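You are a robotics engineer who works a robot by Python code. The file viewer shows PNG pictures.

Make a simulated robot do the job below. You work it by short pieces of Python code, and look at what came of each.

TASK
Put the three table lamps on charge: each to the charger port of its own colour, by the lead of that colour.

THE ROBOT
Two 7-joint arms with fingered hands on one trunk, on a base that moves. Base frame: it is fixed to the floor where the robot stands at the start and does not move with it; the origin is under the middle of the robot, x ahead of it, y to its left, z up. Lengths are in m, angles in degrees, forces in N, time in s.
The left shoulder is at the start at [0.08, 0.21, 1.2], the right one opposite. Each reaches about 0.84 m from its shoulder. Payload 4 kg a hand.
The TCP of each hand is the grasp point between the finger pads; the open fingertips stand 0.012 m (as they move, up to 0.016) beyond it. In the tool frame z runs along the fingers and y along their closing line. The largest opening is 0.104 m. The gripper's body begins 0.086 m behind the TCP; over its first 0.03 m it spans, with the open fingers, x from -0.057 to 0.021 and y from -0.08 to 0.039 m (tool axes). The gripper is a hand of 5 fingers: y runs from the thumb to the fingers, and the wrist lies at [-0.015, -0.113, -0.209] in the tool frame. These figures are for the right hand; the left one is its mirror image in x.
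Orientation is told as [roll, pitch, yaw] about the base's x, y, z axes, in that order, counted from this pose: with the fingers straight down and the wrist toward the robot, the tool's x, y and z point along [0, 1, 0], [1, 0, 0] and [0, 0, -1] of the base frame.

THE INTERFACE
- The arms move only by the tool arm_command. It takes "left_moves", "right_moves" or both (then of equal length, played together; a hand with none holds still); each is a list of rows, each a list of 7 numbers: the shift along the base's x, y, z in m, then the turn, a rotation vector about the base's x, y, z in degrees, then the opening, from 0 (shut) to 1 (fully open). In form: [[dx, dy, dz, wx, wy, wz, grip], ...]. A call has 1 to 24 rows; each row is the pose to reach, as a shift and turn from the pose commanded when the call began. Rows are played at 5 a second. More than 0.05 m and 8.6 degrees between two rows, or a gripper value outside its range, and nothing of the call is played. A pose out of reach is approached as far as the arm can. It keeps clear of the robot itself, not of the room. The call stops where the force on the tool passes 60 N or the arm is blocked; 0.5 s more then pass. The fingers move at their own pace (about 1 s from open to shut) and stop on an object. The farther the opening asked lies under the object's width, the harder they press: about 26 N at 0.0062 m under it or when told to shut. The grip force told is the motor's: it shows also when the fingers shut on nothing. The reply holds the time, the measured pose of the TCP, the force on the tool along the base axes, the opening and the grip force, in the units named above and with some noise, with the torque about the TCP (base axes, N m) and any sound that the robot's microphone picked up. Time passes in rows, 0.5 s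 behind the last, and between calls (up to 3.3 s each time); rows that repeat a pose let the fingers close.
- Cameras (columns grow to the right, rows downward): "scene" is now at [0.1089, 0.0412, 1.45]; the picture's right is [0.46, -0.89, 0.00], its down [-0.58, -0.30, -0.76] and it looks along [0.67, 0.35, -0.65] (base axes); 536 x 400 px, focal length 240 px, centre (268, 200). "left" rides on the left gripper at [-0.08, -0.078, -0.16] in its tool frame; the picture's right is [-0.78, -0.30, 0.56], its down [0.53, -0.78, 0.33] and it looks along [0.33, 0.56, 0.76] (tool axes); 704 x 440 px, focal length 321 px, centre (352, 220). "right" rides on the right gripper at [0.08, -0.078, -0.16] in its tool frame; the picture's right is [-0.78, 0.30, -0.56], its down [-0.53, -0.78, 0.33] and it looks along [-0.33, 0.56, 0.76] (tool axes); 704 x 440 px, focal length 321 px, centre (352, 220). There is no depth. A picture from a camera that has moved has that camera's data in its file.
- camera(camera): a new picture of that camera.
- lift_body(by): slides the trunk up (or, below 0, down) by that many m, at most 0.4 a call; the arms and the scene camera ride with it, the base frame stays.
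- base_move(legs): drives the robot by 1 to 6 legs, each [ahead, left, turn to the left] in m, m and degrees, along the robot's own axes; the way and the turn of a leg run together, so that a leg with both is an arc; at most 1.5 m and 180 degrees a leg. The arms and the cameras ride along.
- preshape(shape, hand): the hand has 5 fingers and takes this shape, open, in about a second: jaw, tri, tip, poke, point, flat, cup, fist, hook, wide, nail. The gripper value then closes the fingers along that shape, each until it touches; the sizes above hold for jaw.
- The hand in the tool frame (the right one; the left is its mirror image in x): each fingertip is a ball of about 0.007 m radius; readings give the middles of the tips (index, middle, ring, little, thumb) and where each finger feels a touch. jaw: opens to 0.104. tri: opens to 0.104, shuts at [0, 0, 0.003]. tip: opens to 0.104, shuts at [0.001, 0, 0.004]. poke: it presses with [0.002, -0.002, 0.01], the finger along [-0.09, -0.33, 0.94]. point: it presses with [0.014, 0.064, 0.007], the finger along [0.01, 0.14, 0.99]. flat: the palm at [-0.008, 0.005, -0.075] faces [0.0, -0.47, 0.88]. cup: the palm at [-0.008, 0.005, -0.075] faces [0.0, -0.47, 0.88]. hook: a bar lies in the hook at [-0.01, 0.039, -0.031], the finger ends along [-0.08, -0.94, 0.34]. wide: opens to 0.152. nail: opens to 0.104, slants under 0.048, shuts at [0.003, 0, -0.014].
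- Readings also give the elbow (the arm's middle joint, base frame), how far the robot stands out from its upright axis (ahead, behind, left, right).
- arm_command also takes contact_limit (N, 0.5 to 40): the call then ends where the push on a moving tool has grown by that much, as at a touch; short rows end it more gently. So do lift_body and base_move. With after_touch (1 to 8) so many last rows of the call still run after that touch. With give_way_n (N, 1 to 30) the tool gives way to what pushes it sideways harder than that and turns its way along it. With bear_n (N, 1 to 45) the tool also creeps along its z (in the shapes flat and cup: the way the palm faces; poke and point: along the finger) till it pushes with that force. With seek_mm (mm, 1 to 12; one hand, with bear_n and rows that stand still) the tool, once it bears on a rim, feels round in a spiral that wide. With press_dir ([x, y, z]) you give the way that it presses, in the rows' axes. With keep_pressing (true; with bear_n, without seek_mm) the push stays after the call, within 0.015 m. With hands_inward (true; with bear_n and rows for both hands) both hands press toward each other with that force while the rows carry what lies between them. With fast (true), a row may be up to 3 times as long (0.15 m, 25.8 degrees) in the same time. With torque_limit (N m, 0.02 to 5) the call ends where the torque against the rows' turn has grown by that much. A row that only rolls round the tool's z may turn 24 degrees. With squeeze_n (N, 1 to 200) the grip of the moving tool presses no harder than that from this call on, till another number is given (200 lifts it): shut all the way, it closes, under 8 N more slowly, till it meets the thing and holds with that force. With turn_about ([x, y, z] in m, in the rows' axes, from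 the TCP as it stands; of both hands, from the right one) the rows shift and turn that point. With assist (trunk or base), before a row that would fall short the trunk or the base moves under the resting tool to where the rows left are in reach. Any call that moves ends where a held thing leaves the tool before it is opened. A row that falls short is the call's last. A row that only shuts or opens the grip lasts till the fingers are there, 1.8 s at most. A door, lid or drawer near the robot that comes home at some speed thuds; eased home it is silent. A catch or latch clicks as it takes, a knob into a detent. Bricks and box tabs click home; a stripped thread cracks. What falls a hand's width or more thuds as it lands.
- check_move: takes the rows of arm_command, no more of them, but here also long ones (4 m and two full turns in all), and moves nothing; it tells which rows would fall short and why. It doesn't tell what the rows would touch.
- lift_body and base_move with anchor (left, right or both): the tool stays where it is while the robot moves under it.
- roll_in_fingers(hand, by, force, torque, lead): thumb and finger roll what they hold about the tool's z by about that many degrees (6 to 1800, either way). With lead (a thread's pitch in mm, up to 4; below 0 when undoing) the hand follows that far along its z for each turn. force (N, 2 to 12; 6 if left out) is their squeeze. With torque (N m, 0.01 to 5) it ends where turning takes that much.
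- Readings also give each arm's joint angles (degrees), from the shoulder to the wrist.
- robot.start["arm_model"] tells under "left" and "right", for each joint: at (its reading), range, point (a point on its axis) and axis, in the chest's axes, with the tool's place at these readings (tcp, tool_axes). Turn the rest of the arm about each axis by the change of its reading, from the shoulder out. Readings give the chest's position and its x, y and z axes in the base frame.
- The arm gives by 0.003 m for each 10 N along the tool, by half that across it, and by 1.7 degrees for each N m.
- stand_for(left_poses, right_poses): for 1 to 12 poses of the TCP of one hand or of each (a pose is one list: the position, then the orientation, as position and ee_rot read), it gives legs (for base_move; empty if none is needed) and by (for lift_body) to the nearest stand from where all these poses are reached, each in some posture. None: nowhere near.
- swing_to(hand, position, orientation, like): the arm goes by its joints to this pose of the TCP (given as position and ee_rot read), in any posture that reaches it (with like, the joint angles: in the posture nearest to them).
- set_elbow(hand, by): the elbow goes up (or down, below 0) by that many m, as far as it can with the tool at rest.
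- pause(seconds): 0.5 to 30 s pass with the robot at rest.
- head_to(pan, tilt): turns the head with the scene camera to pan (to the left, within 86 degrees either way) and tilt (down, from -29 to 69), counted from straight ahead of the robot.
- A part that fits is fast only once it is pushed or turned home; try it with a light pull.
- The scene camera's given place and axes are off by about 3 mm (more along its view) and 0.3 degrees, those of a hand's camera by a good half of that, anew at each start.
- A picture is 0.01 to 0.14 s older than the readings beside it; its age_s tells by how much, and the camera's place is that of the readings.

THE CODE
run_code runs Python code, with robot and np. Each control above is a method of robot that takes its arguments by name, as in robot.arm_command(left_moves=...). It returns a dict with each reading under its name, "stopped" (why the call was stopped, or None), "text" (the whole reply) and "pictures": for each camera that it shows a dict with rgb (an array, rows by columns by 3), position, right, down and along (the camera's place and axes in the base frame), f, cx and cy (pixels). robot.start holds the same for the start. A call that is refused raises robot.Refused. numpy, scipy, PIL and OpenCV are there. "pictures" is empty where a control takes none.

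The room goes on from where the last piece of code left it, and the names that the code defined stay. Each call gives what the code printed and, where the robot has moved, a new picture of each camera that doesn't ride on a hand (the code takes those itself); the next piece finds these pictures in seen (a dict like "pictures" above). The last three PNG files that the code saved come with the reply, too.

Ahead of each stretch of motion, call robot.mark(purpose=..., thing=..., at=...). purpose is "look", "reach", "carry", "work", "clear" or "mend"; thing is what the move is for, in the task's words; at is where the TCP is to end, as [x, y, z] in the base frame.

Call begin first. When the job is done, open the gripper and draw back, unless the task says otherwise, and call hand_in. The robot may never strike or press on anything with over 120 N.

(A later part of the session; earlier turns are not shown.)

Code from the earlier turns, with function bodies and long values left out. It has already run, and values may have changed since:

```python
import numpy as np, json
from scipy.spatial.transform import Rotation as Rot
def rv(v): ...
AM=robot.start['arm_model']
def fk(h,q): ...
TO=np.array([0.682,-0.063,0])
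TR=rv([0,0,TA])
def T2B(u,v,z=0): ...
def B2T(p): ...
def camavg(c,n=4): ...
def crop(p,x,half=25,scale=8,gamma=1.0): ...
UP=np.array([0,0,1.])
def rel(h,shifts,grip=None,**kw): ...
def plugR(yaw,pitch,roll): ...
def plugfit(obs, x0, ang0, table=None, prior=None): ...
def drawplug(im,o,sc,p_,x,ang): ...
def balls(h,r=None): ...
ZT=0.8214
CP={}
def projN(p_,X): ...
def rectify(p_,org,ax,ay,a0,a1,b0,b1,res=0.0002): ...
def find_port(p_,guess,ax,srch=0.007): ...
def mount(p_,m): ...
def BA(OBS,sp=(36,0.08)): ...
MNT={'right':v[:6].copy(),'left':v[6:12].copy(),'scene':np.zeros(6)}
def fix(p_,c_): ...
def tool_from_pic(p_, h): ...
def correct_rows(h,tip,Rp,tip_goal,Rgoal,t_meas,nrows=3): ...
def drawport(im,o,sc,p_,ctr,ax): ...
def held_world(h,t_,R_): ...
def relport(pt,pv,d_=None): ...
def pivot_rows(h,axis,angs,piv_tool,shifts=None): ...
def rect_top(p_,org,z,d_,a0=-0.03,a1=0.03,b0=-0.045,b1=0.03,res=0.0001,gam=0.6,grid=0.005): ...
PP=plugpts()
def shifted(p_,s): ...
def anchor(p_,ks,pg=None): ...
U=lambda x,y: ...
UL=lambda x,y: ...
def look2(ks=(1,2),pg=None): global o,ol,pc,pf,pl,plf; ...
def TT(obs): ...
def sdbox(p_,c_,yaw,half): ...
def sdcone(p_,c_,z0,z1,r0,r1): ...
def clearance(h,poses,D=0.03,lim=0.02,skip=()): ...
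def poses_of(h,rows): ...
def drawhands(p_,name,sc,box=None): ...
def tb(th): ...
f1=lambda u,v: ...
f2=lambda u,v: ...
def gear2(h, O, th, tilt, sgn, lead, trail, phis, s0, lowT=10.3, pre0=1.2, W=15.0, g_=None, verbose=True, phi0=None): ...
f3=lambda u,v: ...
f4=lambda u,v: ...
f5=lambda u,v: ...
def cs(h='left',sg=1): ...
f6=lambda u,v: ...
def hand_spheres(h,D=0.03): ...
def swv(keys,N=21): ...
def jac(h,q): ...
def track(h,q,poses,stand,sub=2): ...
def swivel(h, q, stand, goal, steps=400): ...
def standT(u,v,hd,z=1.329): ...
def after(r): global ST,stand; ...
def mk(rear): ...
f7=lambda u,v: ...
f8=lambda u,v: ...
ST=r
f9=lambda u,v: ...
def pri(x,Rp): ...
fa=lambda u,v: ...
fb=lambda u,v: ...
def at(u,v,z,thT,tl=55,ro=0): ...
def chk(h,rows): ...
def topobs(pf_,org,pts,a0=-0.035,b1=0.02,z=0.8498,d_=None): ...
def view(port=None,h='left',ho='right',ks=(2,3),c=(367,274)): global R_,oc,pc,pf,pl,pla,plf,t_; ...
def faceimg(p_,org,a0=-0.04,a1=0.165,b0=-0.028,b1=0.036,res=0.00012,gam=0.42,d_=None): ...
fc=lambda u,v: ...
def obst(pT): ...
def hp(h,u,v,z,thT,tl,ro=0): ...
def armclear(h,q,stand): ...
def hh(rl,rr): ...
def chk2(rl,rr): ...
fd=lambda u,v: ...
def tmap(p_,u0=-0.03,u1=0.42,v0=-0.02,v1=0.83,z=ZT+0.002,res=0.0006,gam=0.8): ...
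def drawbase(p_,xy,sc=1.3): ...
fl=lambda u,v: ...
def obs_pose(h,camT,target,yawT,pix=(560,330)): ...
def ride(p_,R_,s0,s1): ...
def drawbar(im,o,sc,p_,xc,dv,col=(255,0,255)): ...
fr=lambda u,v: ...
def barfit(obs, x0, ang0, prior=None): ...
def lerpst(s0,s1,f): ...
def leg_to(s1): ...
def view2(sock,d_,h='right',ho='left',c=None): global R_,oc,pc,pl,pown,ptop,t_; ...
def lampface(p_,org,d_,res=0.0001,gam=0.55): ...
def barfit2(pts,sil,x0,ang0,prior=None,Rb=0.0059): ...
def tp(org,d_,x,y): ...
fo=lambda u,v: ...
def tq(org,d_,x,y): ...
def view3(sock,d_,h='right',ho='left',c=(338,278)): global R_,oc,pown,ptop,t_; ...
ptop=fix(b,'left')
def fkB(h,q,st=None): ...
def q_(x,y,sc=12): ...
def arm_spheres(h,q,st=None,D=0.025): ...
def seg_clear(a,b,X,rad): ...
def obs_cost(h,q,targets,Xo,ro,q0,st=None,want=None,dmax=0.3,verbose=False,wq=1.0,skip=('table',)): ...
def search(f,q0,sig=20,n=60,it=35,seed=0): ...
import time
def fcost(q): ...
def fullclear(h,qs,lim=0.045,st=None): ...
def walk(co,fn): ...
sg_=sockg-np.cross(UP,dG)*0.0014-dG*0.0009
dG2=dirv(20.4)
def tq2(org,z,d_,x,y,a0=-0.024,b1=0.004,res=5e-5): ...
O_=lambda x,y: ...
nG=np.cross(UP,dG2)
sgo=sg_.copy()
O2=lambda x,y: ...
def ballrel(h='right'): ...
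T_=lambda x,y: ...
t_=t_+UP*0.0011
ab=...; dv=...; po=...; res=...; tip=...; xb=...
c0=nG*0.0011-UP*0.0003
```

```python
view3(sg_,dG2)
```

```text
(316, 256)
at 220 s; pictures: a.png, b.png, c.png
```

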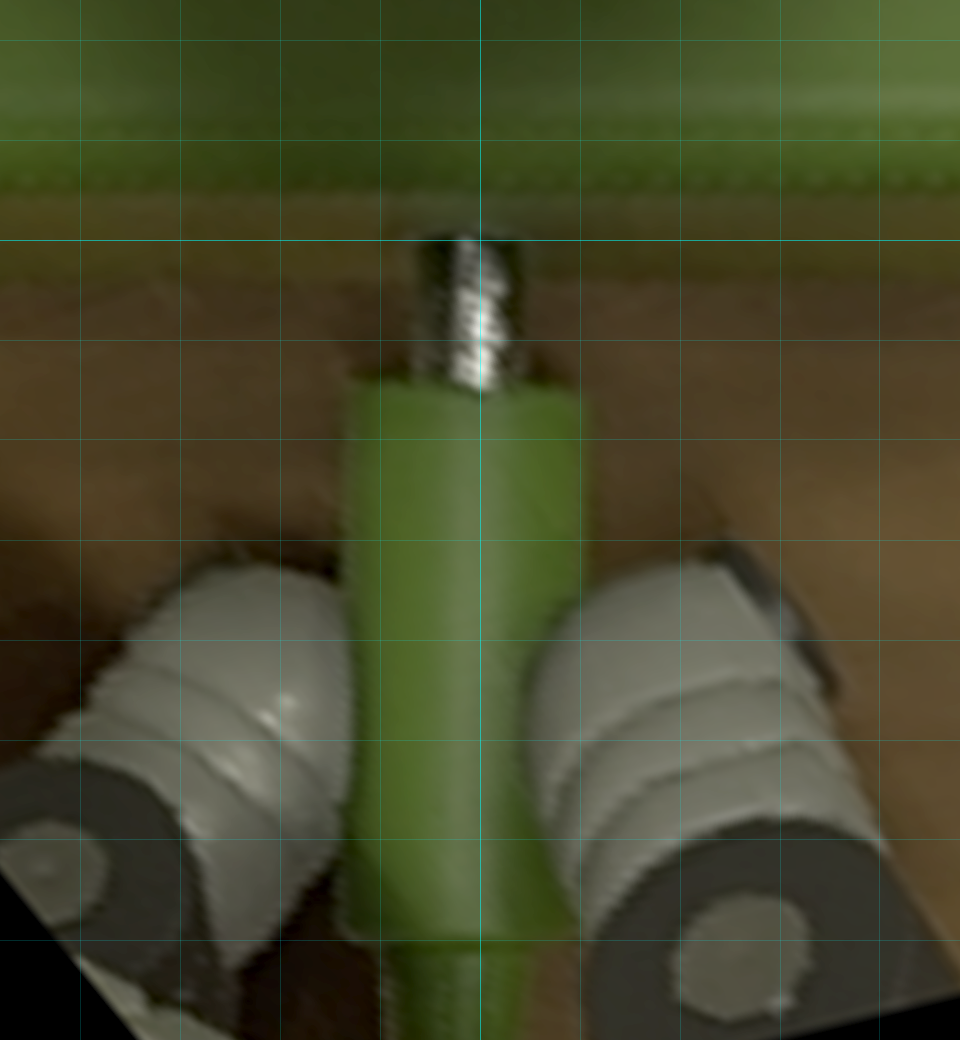

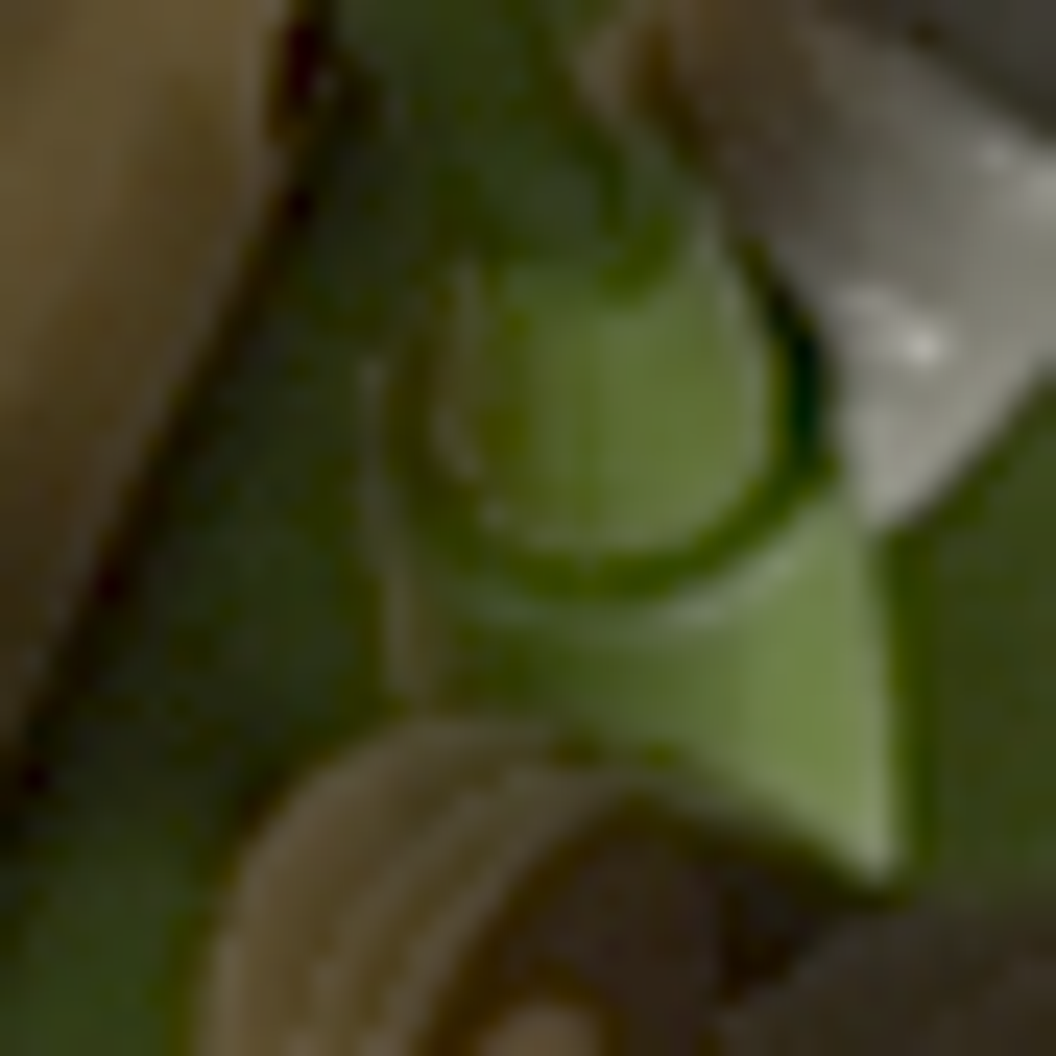

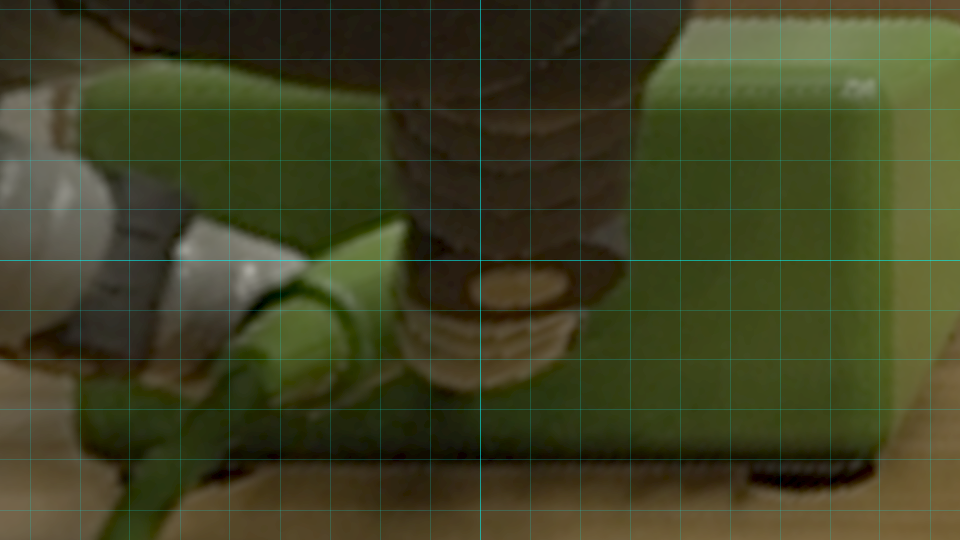

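```python
r=rel('right',[UP*0.0005+dG2*s for s in (0.0005,0.002,0.004,0.006,0.008,0.0095,0.011)],contact_limit=11,squeeze_n=18)
```

```text
t 221.8 stopped: None {}
  right [0.6033, 0.5595, 0.8475] [-53.7, 3.8, 110.4] F [-8.4, -2.6, 1.0] T [-0.02, 0.06, 0.02] w 0.0061 gf 17.9
     q [97.9, -40.8, -117.0, 39.0, -98.2, -15.0, -3.7] elbowT [-0.196  0.268  1.097] tips [0.0015, 0.0087, 0.0037] [0.0015, -0.0123, 0.0037]
   >> right_touch: [[0.0011, 0.0048, 0.0042], -, -, -, [0.0026, -0.0069, 0.0027]]
   >> right joints allow a turn about the tool's z of: [0.0, 0.0]
at 222 s; pictures: scene
```

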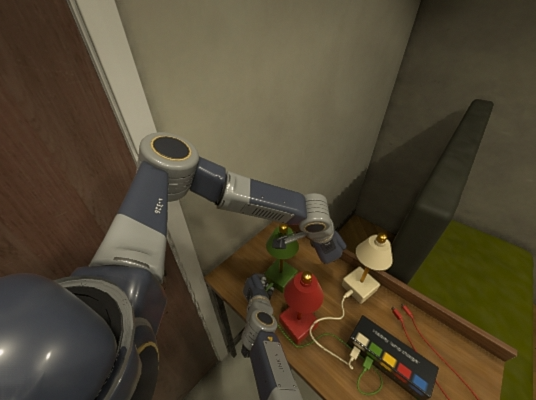

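```python
view3(sg_,dG2)
```

```text
(316, 256)
at 222 s; pictures: a.png, b.png, c.png
```

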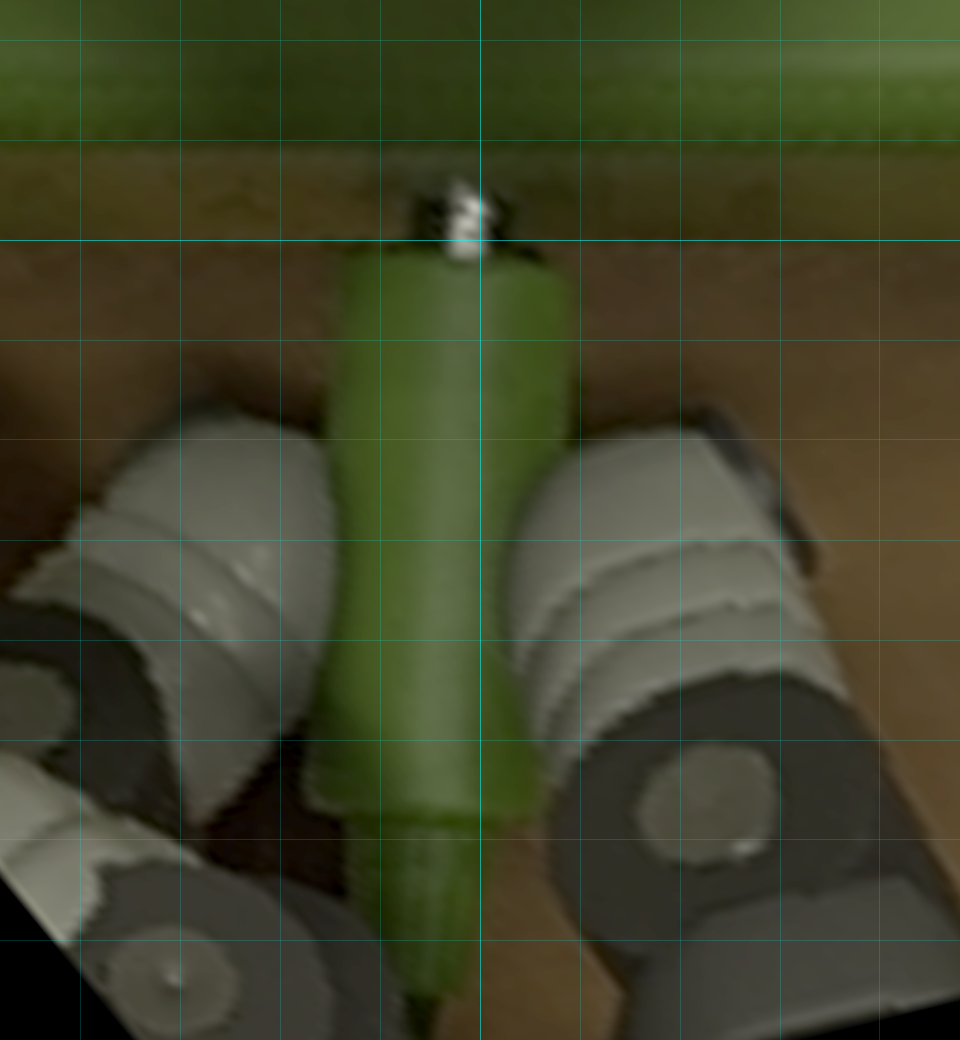

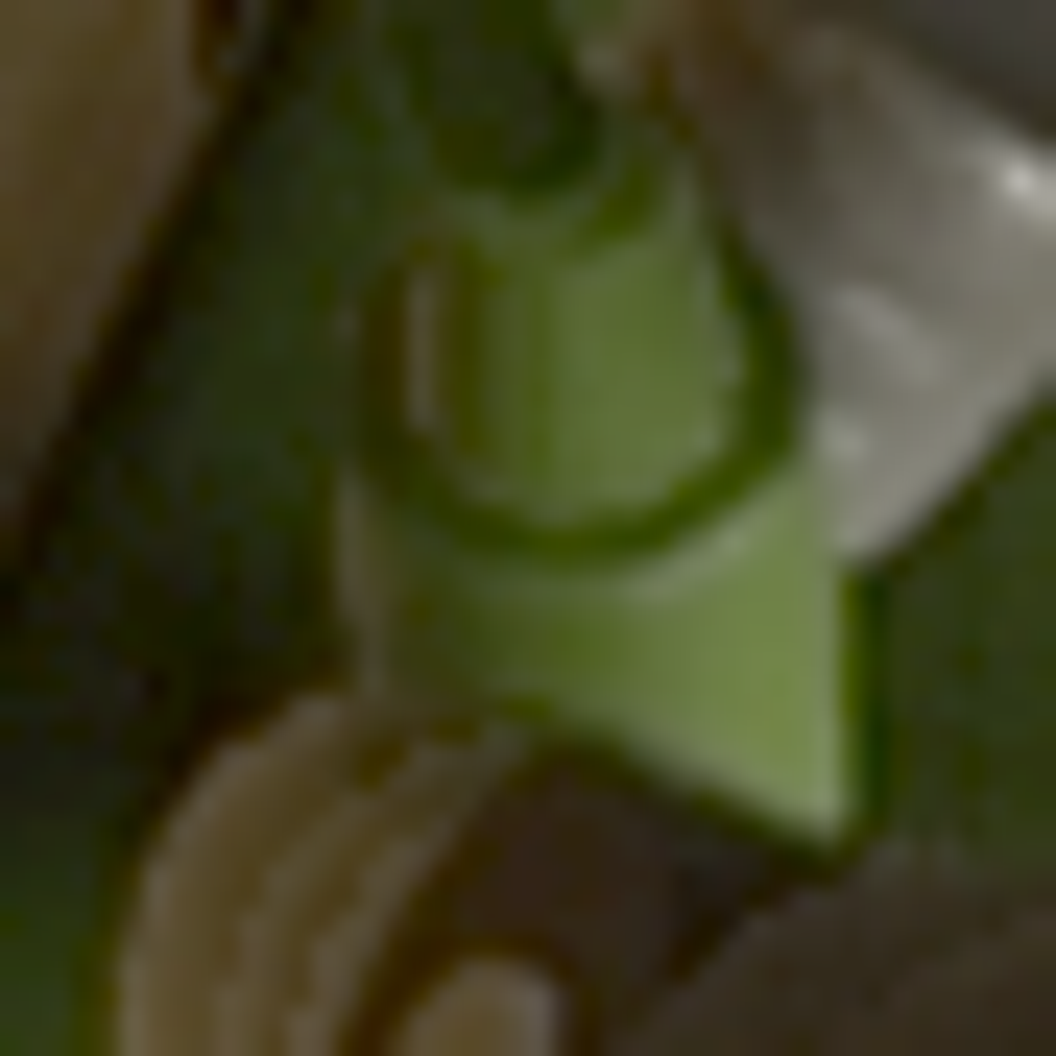

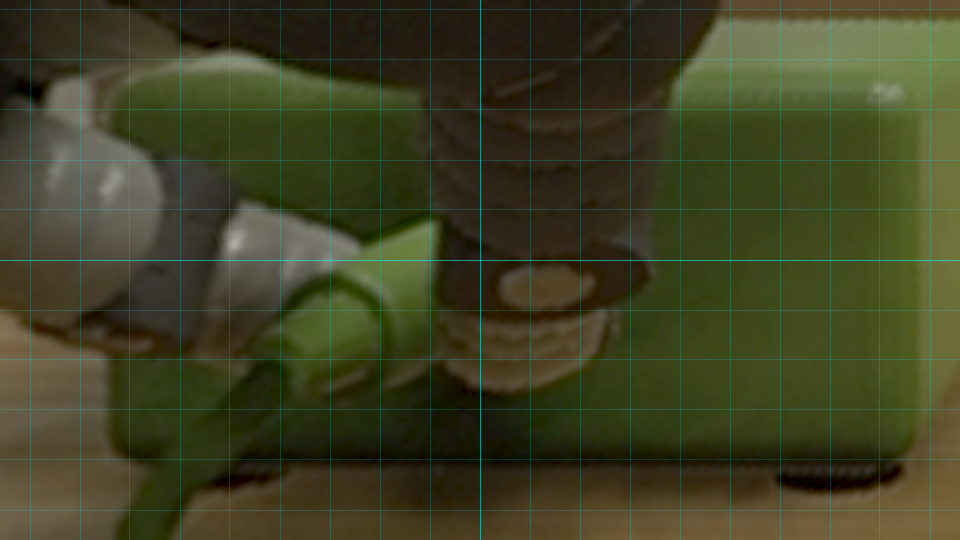

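```python
r=rel('right',[-nG*0.001-UP*0.0003+dG2*s for s in (0.001,0.004,0.0075)],contact_limit=7,squeeze_n=20)
```

```text
t 223.0 stopped: None {'heard': 'snap'}
  right [0.6108, 0.561, 0.8473] [-53.8, 3.9, 110.5] F [-10.1, -5.5, 2.4] T [0.0, 0.02, -0.05] w 0.0053 gf 19.7
     q [99.0, -41.1, -116.7, 38.5, -98.1, -14.1, -4.8] elbowT [-0.188  0.268  1.099] tips [0.002, 0.0093, 0.0035] [0.0003, -0.0104, 0.003]
   >> right_touch: [[0.0013, 0.0052, 0.0037], -, -, -, [0.0009, -0.0075, 0.0026]]
   >> right joints allow a turn about the tool's z of: [0.0, 0.0]
   >> heard: snap
at 223 s; pictures: scene
```

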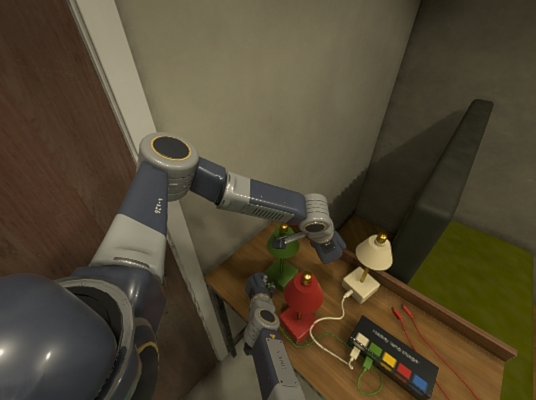

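```python
view3(sg_,dG2)
```

```text
(316, 256)
at 223 s; pictures: a.png, b.png, c.png
```

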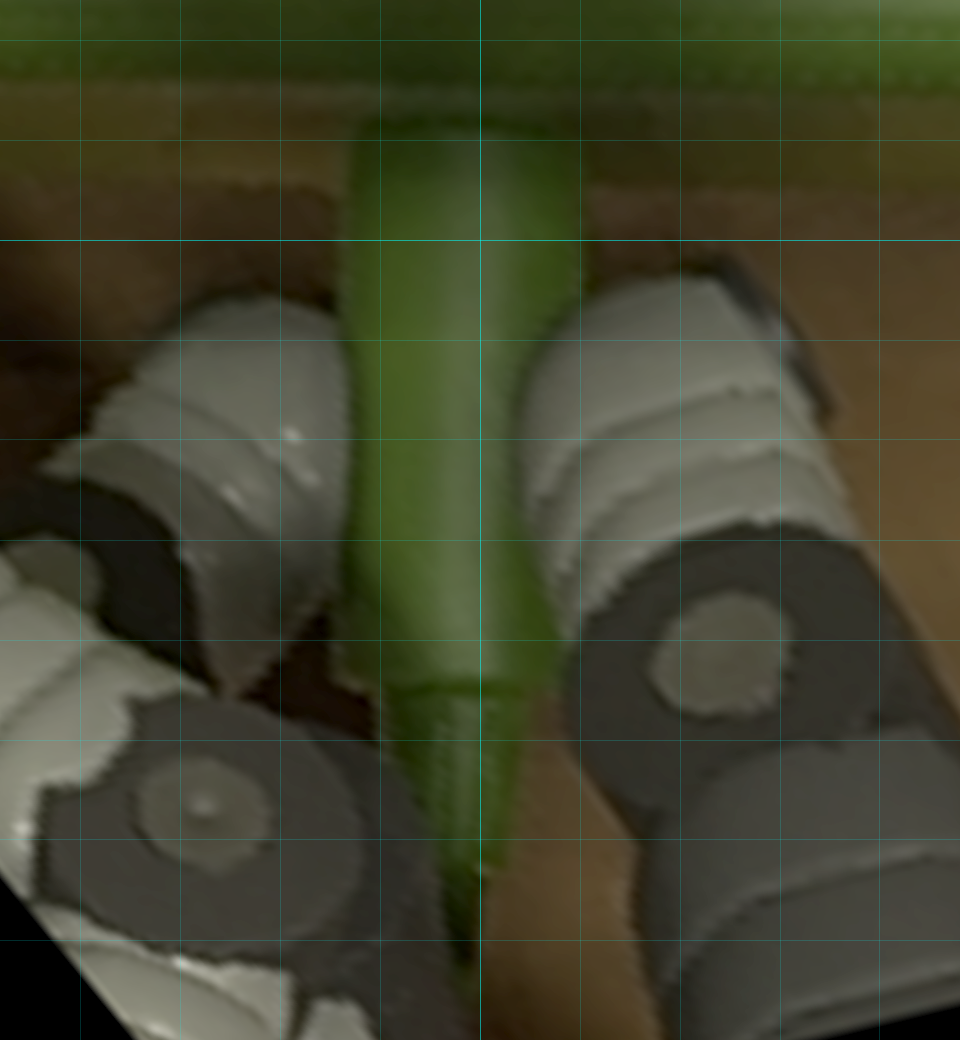

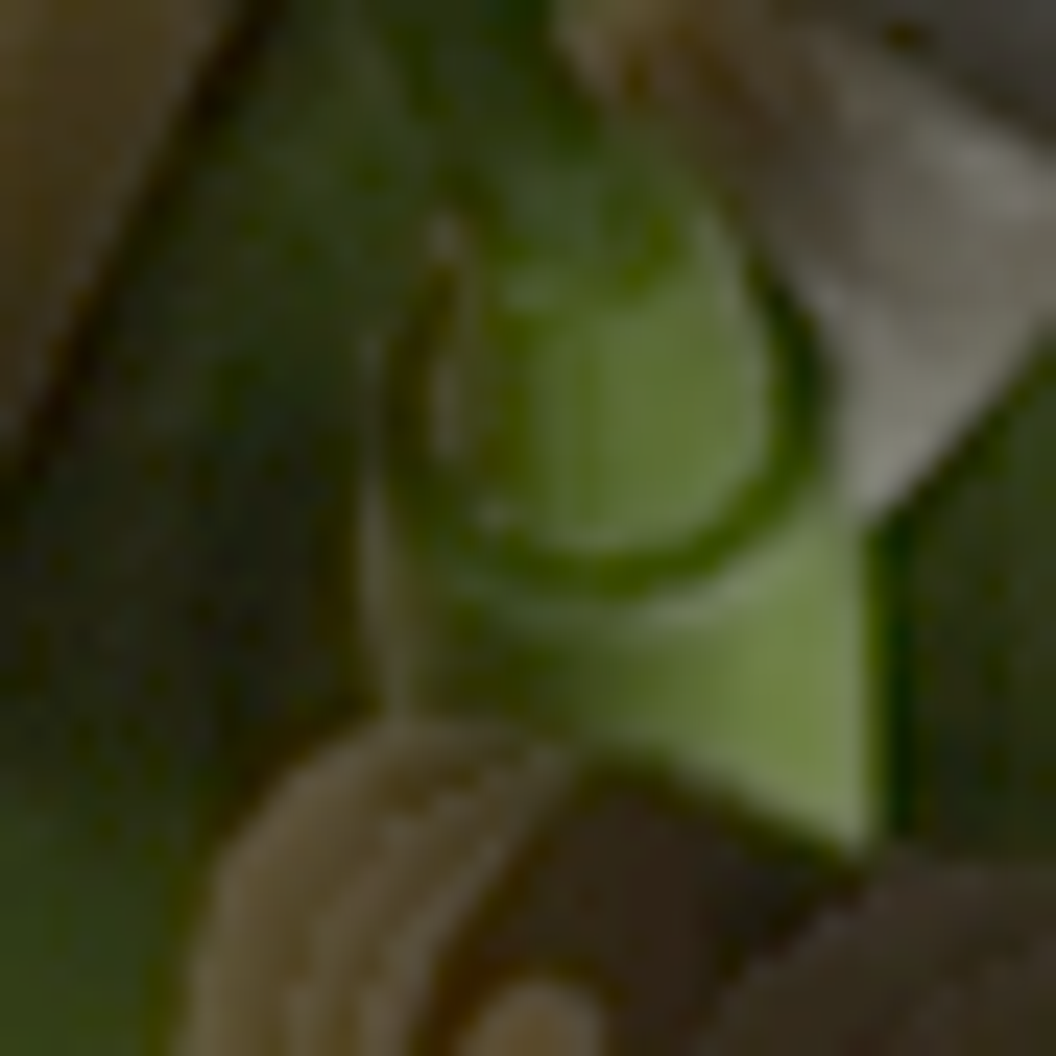

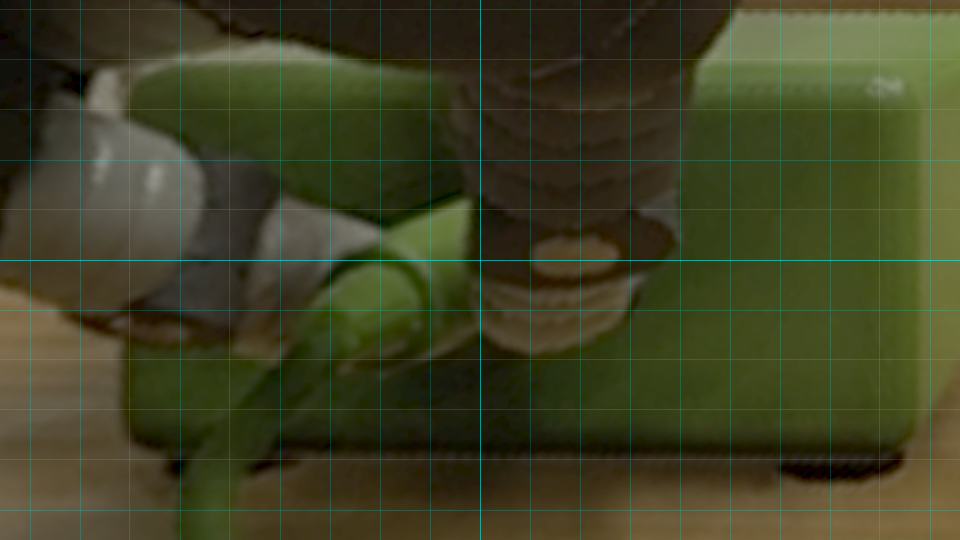

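```python
robot.mark(purpose='work',thing='green lead plug in the green lamp (light pull)',at=list(map(float,CP['right'][0]-dG2*0.009)))
r=rel('right',[-dG2*s for s in (0.003,0.006,0.008,0.0092,0.0092,0.0092)],squeeze_n=7)
```

```text
t 224.4 stopped: None {}
  right [0.6092, 0.5594, 0.8475] [-53.9, 3.9, 110.3] F [1.2, 3.0, -0.4] T [0.01, 0.0, 0.05] w 0.0045 gf 7.1
     q [97.7, -40.5, -116.6, 39.6, -98.0, -14.7, -4.2] elbowT [-0.197  0.269  1.094] tips [0.0004, 0.0113, 0.005] [-0.0009, -0.0116, 0.0028]
   >> left_mean force: [0.16, 0.13, 0.13]
   >> right_mean force: [0.65, 2.74, -0.32]
   >> right_touch: [[0.001, 0.0055, 0.0053], -, -, -, [0.0, -0.0052, 0.0024]]
   >> right joints allow a turn about the tool's z of: [0.0, 0.0]
at 224 s; pictures: scene
```

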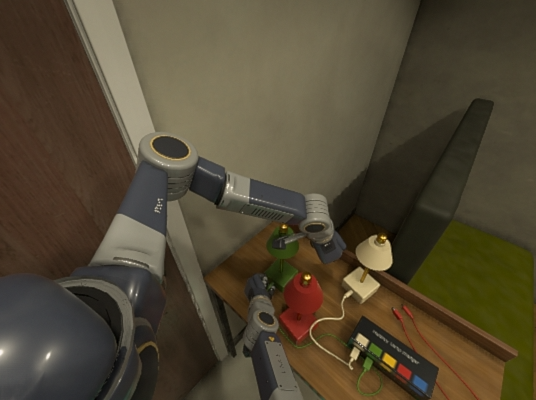

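```python
view3(sg_,dG2)
PLr=fix(camavg('left',8),'left');ps=camavg('scene',8)
im,oc=crop(PLr,T2B(0.343,0.258,ZT+0.006),32,16,0.6);print(oc);im.save('b.png')
tmap(fix(ps,'scene') if 'scene' in MNT else ps).save('c.png')
```

```text
(316, 256)
(201, 92)
at 224 s; pictures: a.png, b.png, c.png
```

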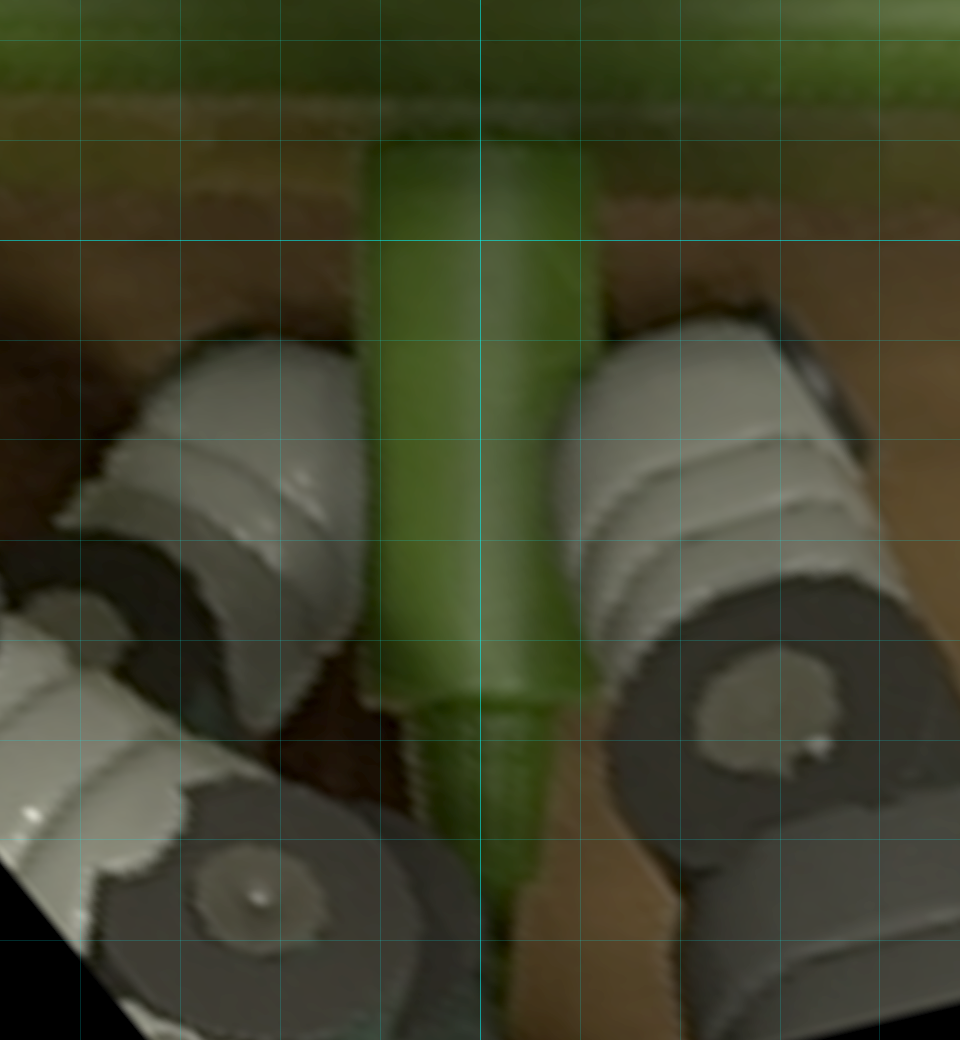

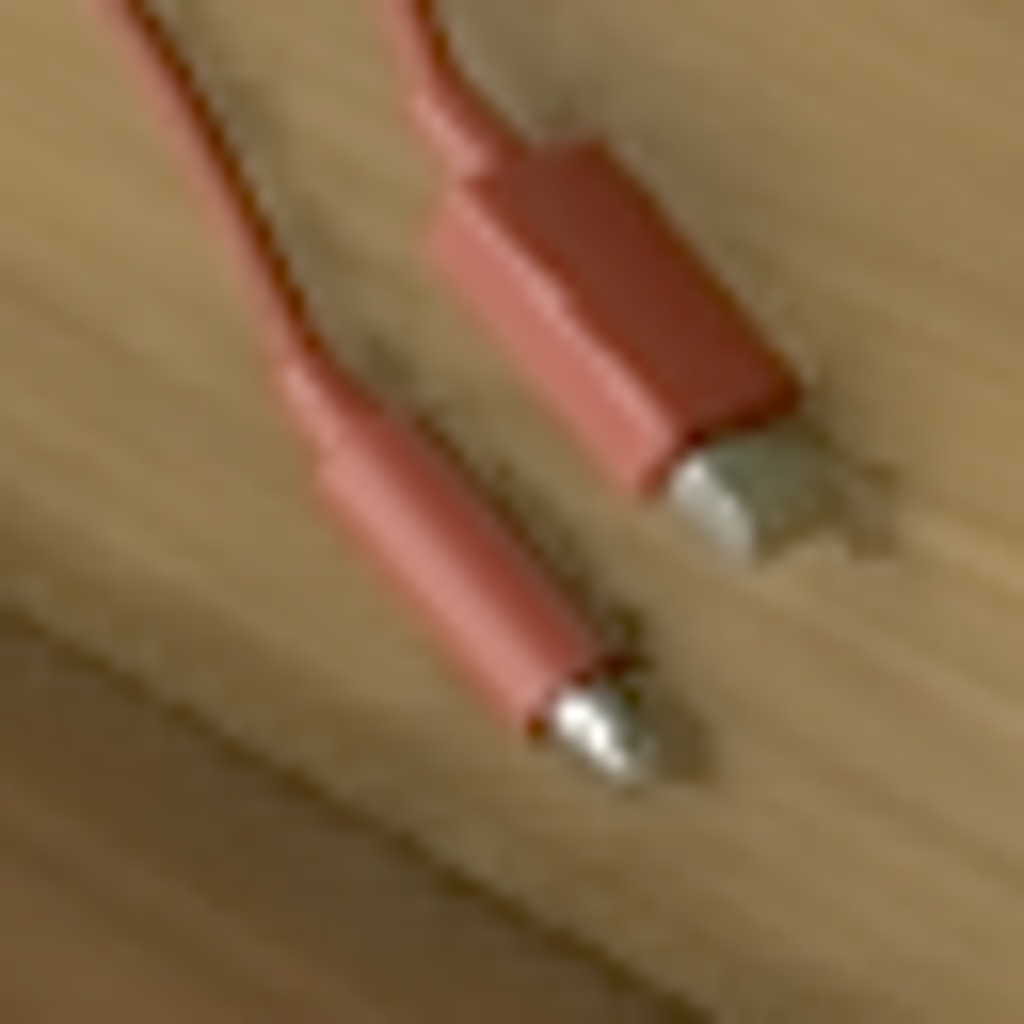

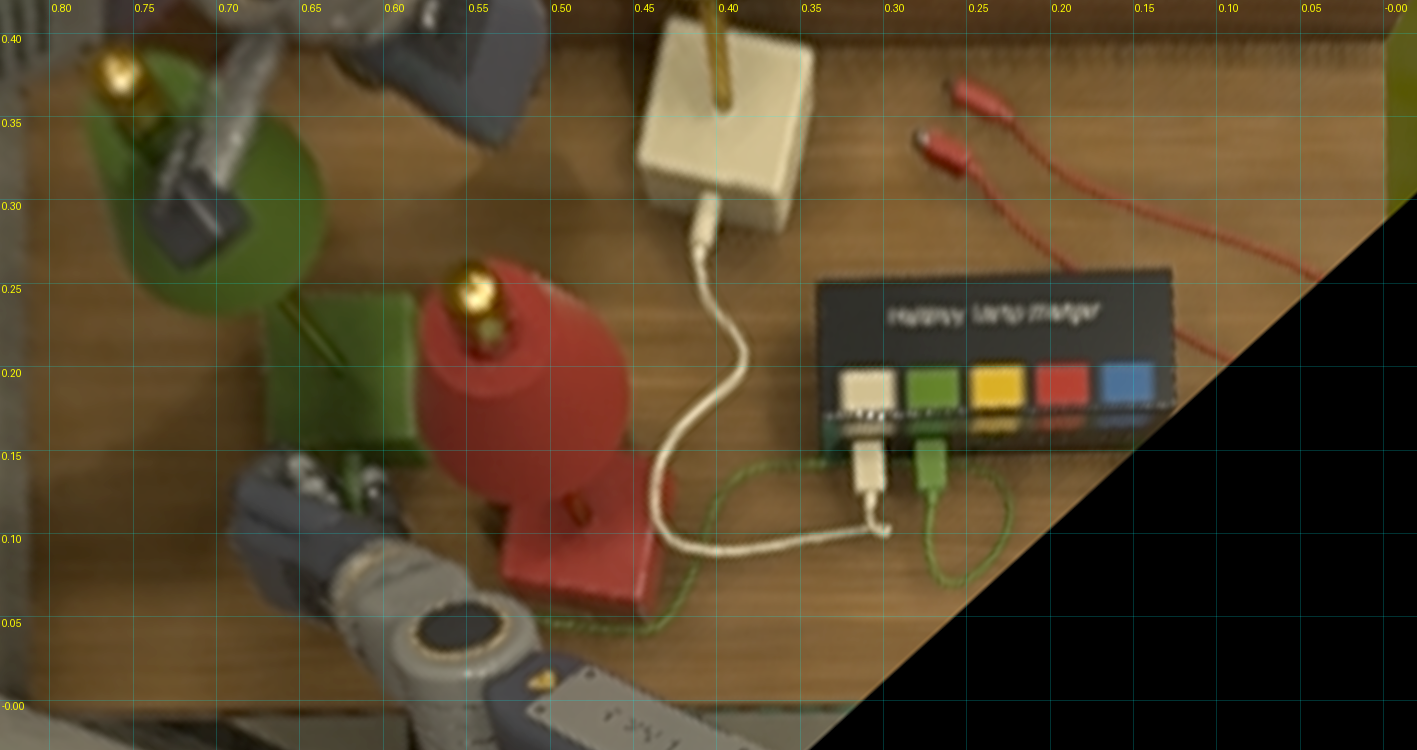

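```python
print(PP)
Q_=lambda x,y:(201+x/16,92+y/16)
# plug rolled so that its wide 'top' face looks left (toward the camera): roll negative -> right side up
obs=[(PLr,'rtr',Q_(468,182)),(PLr,'rbr',Q_(425,240)),(PLr,'ftr',Q_(683,438)),(PLr,'fbr',Q_(643,497)),(PLr,'rtl',Q_(600,138)),(PLr,'ftl',Q_(808,393))]
for r0 in (-90,-70):
    xr,ar,res=plugfit(obs,T2B(0.328,0.268,ZT+0.008),[tb(60),0,r0],table=ZT-0.001)
    print(B2T(xr).round(4),ar,res)
im,oc=crop(PLr,T2B(0.343,0.258,ZT+0.006),32,16,0.6);drawplug(im,np.array(oc),16,PLr,xr,ar)
xo,ao,res=barfit2([(PLr,-0.0143,Q_(365,440)),(PLr,0.0143,Q_(570,695)),(PLr,0.0226,Q_(635,775))],[(PLr,Q_(322,490)),(PLr,Q_(520,730)),(PLr,Q_(420,420)),(PLr,Q_(600,655))],T2B(0.36,0.247,ZT+0.006),[tb(60),0],prior=lambda x,dv:[(x[2]-ZT-0.005)*1e4,x[4]*2])
print(B2T(xo).round(4),ao,res);drawbar(im,oc,16,PLr,xo,plugR(ao[0],ao[1],0)[:,0]).save('b.png')
```

```text
{'rtl': array([-0.0135 ,  0.00775,  0.0048 ]), 'rtr': array([-0.0135 , -0.00775,  0.0048 ]), 'rbl': array([-0.0135 ,  0.00775, -0.0048 ]), 'rbr': array([-0.0135 , -0.00775, -0.0048 ]), 'ftl': array([0.0135 , 0.00775, 0.0048 ]), 'mtl': array([0.0215   , 0.00552  , 0.0019125]), 'stl': array([0.0135 , 0.006  , 0.00225]), 'ftr': array([ 0.0135 , -0.00775,  0.0048 ]), 'mtr': array([ 0.0215   , -0.00552  ,  0.0019125]), 'str': array([ 0.0135 , -0.006  ,  0.00225]), 'fbl': array([ 0.0135 ,  0.00775, -0.0048 ]), 'mbl': array([ 0.0215   ,  0.00552  , -0.0019125]), 'sbl': array([ 0.0135 ,  0.006  , -0.00225]), 'fbr': array([ 0.0135 , -0.00775, -0.0048 ]), 'mbr': array([ 0.0215   , -0.00552  , -0.0019125]), 'sbr': array([ 0.0135 , -0.006  , -0.00225]), 'boot': array([-0.0225,  0.    ,  0.    ]), 'bootb': array([-0.0135,  0.    ,  0.    ])}
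[0.3189 0.2707 0.8286] [ 80.22659198   0.42010561 -94.57737337] [-0.3 -0.8 -0.5  0.5  0.4 -0.  -0.2  0.9 -0.  -0.4  0.6  0.  -0.   0.2]
[0.3189 0.2707 0.8286] [ 80.22656848   0.42007623 -94.57739425] [-0.3 -0.8 -0.5  0.5  0.4 -0.  -0.2  0.9 -0.  -0.4  0.6  0.  -0.   0.2]
[0.3521 0.2511 0.8264] [77.95559276  0.02761879] [-0.6 -0.3  0.2  0.4  0.   0.2 -0.4 -0.5 -0.4 -0.9 -0.   0.1]
at 224 s; pictures: b.png
```

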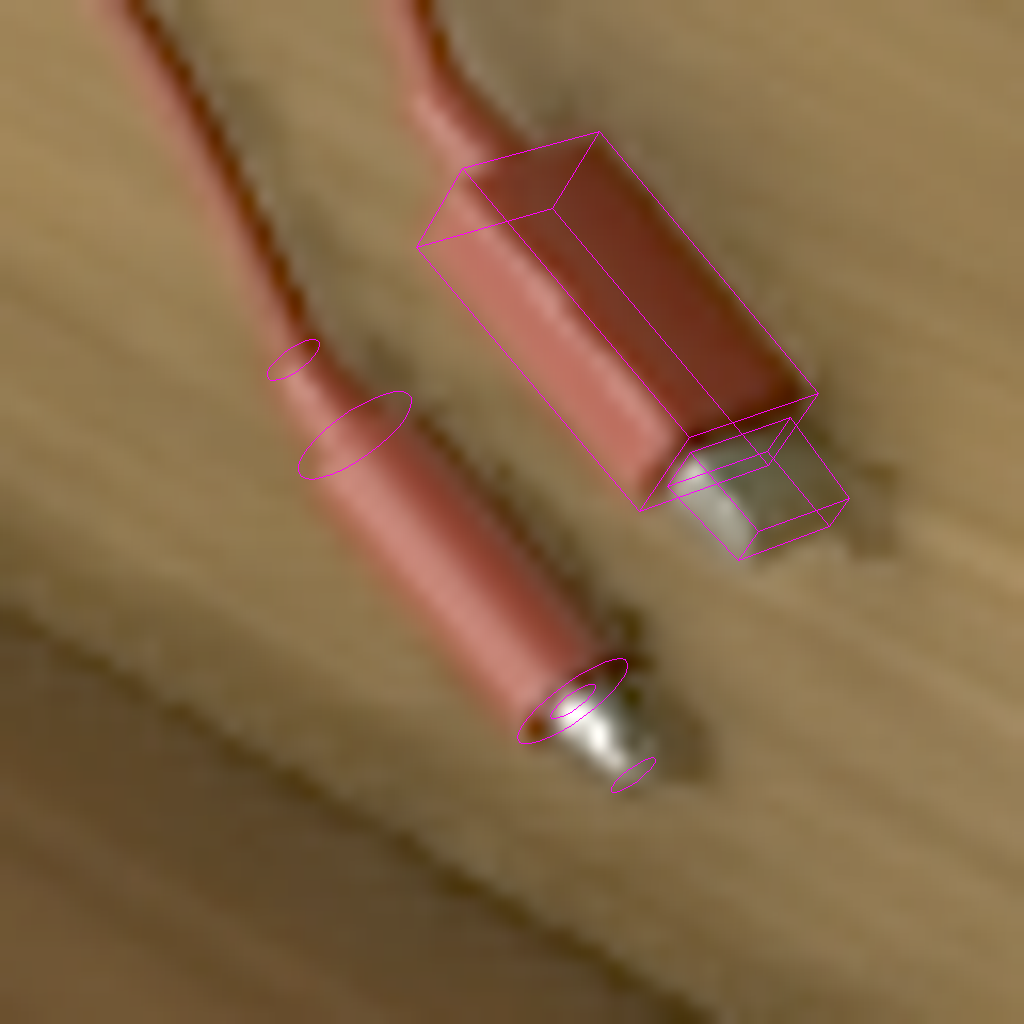

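```python
print(B2T([0,0,0]),{h:fk(h,np.zeros(7))[2][0].round(3) for h in('left','right')},ST['trunk travel'] if 'trunk travel' in ST else [k for k in ST if 'trunk' in k],[ (k,ST[k]) for k in ST if 'stands' in k])
def dls(h,q,pc_,Rcc,it=40):
    rg=np.array(AM[h]['range']);q=np.array(q,float)
    for _ in range(it):
        pp,Rq,J,pts=jac(h,q);e=np.r_[pc_-pp,Rot.from_matrix(Rcc@Rq.T).as_rotvec()*0.2]
        if np.linalg.norm(e)<5e-4: return q,J
        dq=J.T@np.linalg.solve(J@J.T+1e-9*np.eye(6),e);dq*=min(1,20/np.abs(dq).max());q=np.clip(q+dq,rg[:,0],rg[:,1])
    return None,None
def family(h,P_,st,q0,stp=14,nmax=16):
    Rc=rv([0,0,st[2]]);c=np.array([st[0],st[1],st[3]]);pc_=Rc.T@(P_[0]-c);Rcc=Rc.T@P_[1]
    q,J=dls(h,q0,pc_,Rcc,80)
    if q is None: return []
    out=[q]
    for sg in (1,-1):
        qq,JJ=q,J;nv0=None
        for _ in range(nmax):
            nv=np.linalg.svd(JJ)[2][-1]
            nv=nv*sg if nv0 is None else nv*np.sign(nv@nv0);nv0=nv
            q2,JJ=dls(h,qq+nv*stp,pc_,Rcc,8)
            if q2 is None or np.linalg.norm(q2-qq)<stp*0.4: break
            qq=q2;out.append(qq)
    return out
def qual(h,q,st):
    rg=np.array(AM[h]['range']);m=min((q-rg[:,0]).min(),(rg[:,1]-q).min())
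    X,rad,_,_,pts=arm_spheres(h,q,st);X,rad=X[26:],rad[26:]
    cl=min((v_-rad).min() for v_ in obst((X-TO)@TR).values())
    ey=fk(h,q)[2][3][1]*(1 if h=='left' else -1)
    return m,cl,ey
LP={'pickF':hp('left',0.322,0.27,ZT+0.01,62.7,25,0),'lay':hp('left',0.085,0.155,ZT+0.016,65,25,55),'flat':hp('left',0.085,0.155,ZT+0.009,65,55,-12),
    'insF':hp('left',0.125,0.212,0.845,1.85,55,0),'pickR':hp('left',0.353,0.248,ZT+0.007,60.5,35,0),'insR':hp('left',0.034,0.4915,0.845,-14.5,35,0)}
for k,P_ in LP.items(): print(k,clearance('left',[P_],0.025,0.035))
```

```text
[-0.6315  0.2652  0.    ] {'left': array([0.077, 0.208, 0.071]), 'right': array([ 0.077, -0.212,  0.07 ])} ['trunk travel left (down, up)'] [('stands out', [0.61, 0.27, 0.439, 0.289])]
pickF {'charger': (0.027, 'thenar', 0), 'table': (0.014, 'iDIP', 0)}
lay {'charger': (-0.0, 'lPIP', 0), 'table': (-0.002, 'iDIP', 0)}
flat {'table': (0.005, 'tIP', 0)}
insF {'charger': (0.01, 'ttip', 0), 'table': (0.022, 'iDIP', 0)}
pickR {'charger': (0.019, 'camera', 0), 'table': (0.009, 'iDIP', 0), 'rail': (0.008, 'iPIP', 0)}
insR {'red base': (0.01, 'ttip', 0), 'table': (0.026, 'iDIP', 0)}
at 224 s; pictures: none, as the robot has not moved
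```

```python
LP['lay']=hp('left',0.08,0.135,ZT+0.018,65,25,55);LP['flat']=hp('left',0.08,0.135,ZT+0.009,65,55,-12)
qnL=np.array([10,25,-10,90,0,-30,0.])
tt0=time.time();tab=[]
for hd in (-30,-15,0):
  for v in (0.08,0.18,0.28):
    for u in (-0.30,-0.38):
      for z in (1.3245,):
        st=standT(u,v,hd,z);row=[]
        for k,P_ in LP.items():
            fam=family('left',P_,st,qnL,stp=20,nmax=8)
            if not fam: row.append(None);continue
            sc_=[qual('left',q,st) for q in fam];b=max(sc_,key=lambda s:min(s[0]/25,s[1]/0.06,(s[2]-0.1)/0.1))
            row.append((int(b[0]),round(float(b[1]),2),round(float(b[2]),2)))
        print(hd,v,u,row)
print(time.time()-tt0)
```

```text
-30 0.08 -0.3 [(40, 0.1, 0.24), (25, 0.11, 0.4), (31, 0.11, 0.25), (3, 0.1, 0.13), (36, 0.08, 0.27), None]
-30 0.08 -0.38 [(47, 0.1, 0.32), (28, 0.14, 0.39), (39, 0.11, 0.26), (15, 0.1, 0.22), (45, 0.08, 0.38), None]
-30 0.18 -0.3 [(67, 0.08, 0.23), (28, 0.12, 0.31), (18, 0.11, 0.21), (10, 0.1, 0.2), (67, 0.08, 0.25), None]
-30 0.18 -0.38 [(58, 0.09, 0.26), (32, 0.15, 0.3), (28, 0.11, 0.22), (34, 0.1, 0.26), (47, 0.08, 0.26), None]
-30 0.28 -0.3 [(67, 0.06, 0.19), (27, 0.12, 0.21), (11, 0.11, 0.15), (38, 0.1, 0.27), (56, 0.06, 0.19), (17, 0.1, 0.23)]
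-30 0.28 -0.38 [(50, 0.07, 0.21), (5, 0.16, 0.14), (17, 0.11, 0.17), (46, 0.1, 0.29), (34, 0.08, 0.23), (25, 0.1, 0.26)]
-15 0.08 -0.3 [(68, 0.1, 0.26), (30, 0.13, 0.3), (33, 0.11, 0.24), (13, 0.1, 0.26), (61, 0.08, 0.32), None]
-15 0.08 -0.38 [(47, 0.1, 0.27), (30, 0.16, 0.27), (33, 0.11, 0.24), (25, 0.1, 0.32), (36, 0.08, 0.3), (6, 0.1, 0.36)]
-15 0.18 -0.3 [(65, 0.07, 0.23), (28, 0.13, 0.2), (20, 0.11, 0.18), (37, 0.1, 0.26), (54, 0.08, 0.22), None]
-15 0.18 -0.38 [(43, 0.08, 0.24), (17, 0.16, 0.16), (25, 0.11, 0.19), (44, 0.1, 0.31), (26, 0.08, 0.22), (9, 0.1, 0.26)]
-15 0.28 -0.3 [(55, 0.04, 0.18), None, (18, 0.11, 0.08), (49, 0.1, 0.27), (38, 0.04, 0.18), (26, 0.09, 0.28)]
-15 0.28 -0.38 [(29, 0.06, 0.19), None, (16, 0.11, 0.08), (38, 0.1, 0.25), None, (31, 0.1, 0.28)]
0 0.08 -0.3 [(55, 0.08, 0.26), (25, 0.13, 0.2), (34, 0.11, 0.23), (27, 0.1, 0.35), (45, 0.08, 0.26), (9, 0.1, 0.34)]
0 0.08 -0.38 [(26, 0.09, 0.28), (18, 0.16, 0.14), (35, 0.11, 0.23), (26, 0.1, 0.24), (1, 0.08, 0.18), (14, 0.1, 0.4)]
0 0.18 -0.3 [(49, 0.06, 0.21), (19, 0.16, 0.08), (22, 0.11, 0.14), (47, 0.1, 0.3), (34, 0.05, 0.21), (6, 0.1, 0.22)]
0 0.18 -0.38 [(15, 0.09, 0.17), None, (30, 0.11, 0.13), (35, 0.1, 0.23), None, (22, 0.1, 0.3)]
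0 0.28 -0.3 [(20, 0.05, 0.16), None, (0, 0.11, 0.0), (38, 0.1, 0.26), (4, 0.06, 0.1), (32, 0.09, 0.3)]
0 0.28 -0.38 [None, None, None, (65, 0.1, 0.27), None, (25, 0.1, 0.22)]
36.88849449157715
at 224 s; pictures: none, as the robot has not moved
```

```python
LP['insR']=hp('left',0.034,0.4915,0.845,-14.5,38,0)
for hd in (-34,-26,-18):
  for v in (0.2,0.24,0.28):
    for u in (-0.32,-0.36):
      for z in (1.3245,):
        st=standT(u,v,hd,z);row=[]
        for k,P_ in LP.items():
            fam=[]
            for q0_ in (qnL,np.array([40,10,-60,90,60,-30,40.])):
                fam=family('left',P_,st,q0_,stp=16,nmax=10)
                if fam: break
            if not fam: row.append(None);continue
            sc_=[qual('left',q,st) for q in fam];b=max(sc_,key=lambda s:min(s[0]/25,s[1]/0.06,(s[2]-0.1)/0.1))
            row.append((int(b[0]),round(float(b[1]),2),round(float(b[2]),2)))
        print(hd,v,u,row)
```

```text
-34 0.2 -0.32 [(69, 0.08, 0.24), (29, 0.13, 0.32), (20, 0.11, 0.2), (16, 0.1, 0.23), (64, 0.08, 0.25), None]
-34 0.2 -0.36 [(65, 0.09, 0.25), (32, 0.14, 0.32), (25, 0.11, 0.21), (34, 0.1, 0.26), (55, 0.08, 0.25), None]
-34 0.24 -0.32 [(67, 0.07, 0.23), (31, 0.14, 0.28), (18, 0.11, 0.18), (33, 0.1, 0.24), (61, 0.08, 0.23), None]
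-34 0.24 -0.36 [(63, 0.08, 0.23), (32, 0.15, 0.27), (21, 0.11, 0.19), (38, 0.1, 0.26), (51, 0.08, 0.24), None]
-34 0.28 -0.32 [(67, 0.07, 0.2), (32, 0.15, 0.23), (15, 0.11, 0.16), (38, 0.1, 0.26), (56, 0.07, 0.21), (13, 0.09, 0.21)]
-34 0.28 -0.36 [(59, 0.07, 0.22), (26, 0.13, 0.23), (19, 0.11, 0.17), (42, 0.1, 0.27), (45, 0.07, 0.24), (17, 0.09, 0.25)]
-26 0.2 -0.32 [(68, 0.08, 0.23), (33, 0.15, 0.26), (22, 0.11, 0.19), (35, 0.1, 0.25), (58, 0.08, 0.23), None]
-26 0.2 -0.36 [(59, 0.08, 0.25), (32, 0.16, 0.24), (24, 0.11, 0.2), (40, 0.1, 0.27), (47, 0.08, 0.24), (1, 0.09, 0.22)]
-26 0.24 -0.32 [(65, 0.07, 0.21), (29, 0.13, 0.22), (17, 0.11, 0.17), (39, 0.1, 0.26), (53, 0.07, 0.22), None]
-26 0.24 -0.36 [(56, 0.08, 0.22), (26, 0.14, 0.2), (18, 0.11, 0.18), (42, 0.1, 0.29), (42, 0.08, 0.23), (16, 0.09, 0.24)]
-26 0.28 -0.32 [(61, 0.06, 0.19), (23, 0.13, 0.17), (12, 0.11, 0.14), (43, 0.1, 0.27), (47, 0.07, 0.19), (17, 0.09, 0.25)]
-26 0.28 -0.36 [(51, 0.06, 0.21), (1, 0.16, 0.11), (16, 0.11, 0.15), (48, 0.1, 0.28), (35, 0.07, 0.21), (22, 0.09, 0.26)]
-18 0.2 -0.32 [(62, 0.08, 0.21), (27, 0.13, 0.2), (20, 0.11, 0.18), (40, 0.1, 0.28), (49, 0.08, 0.22), None]
-18 0.2 -0.36 [(51, 0.07, 0.24), (25, 0.15, 0.18), (21, 0.11, 0.19), (44, 0.1, 0.29), (37, 0.08, 0.24), (5, 0.09, 0.22)]
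-18 0.24 -0.32 [(58, 0.06, 0.2), (23, 0.13, 0.15), (13, 0.11, 0.15), (43, 0.1, 0.31), (44, 0.07, 0.2), (18, 0.09, 0.29)]
-18 0.24 -0.36 [(47, 0.07, 0.2), (0, 0.15, 0.1), (19, 0.11, 0.15), (43, 0.1, 0.31), (30, 0.07, 0.22), (20, 0.09, 0.26)]
-18 0.28 -0.32 [(53, 0.05, 0.19), None, (18, 0.11, 0.1), (49, 0.1, 0.28), (36, 0.05, 0.18), (22, 0.09, 0.3)]
-18 0.28 -0.36 [(41, 0.06, 0.19), None, (22, 0.11, 0.1), (42, 0.1, 0.28), (20, 0.06, 0.23), (26, 0.09, 0.3)]
at 224 s; pictures: none, as the robot has not moved
```

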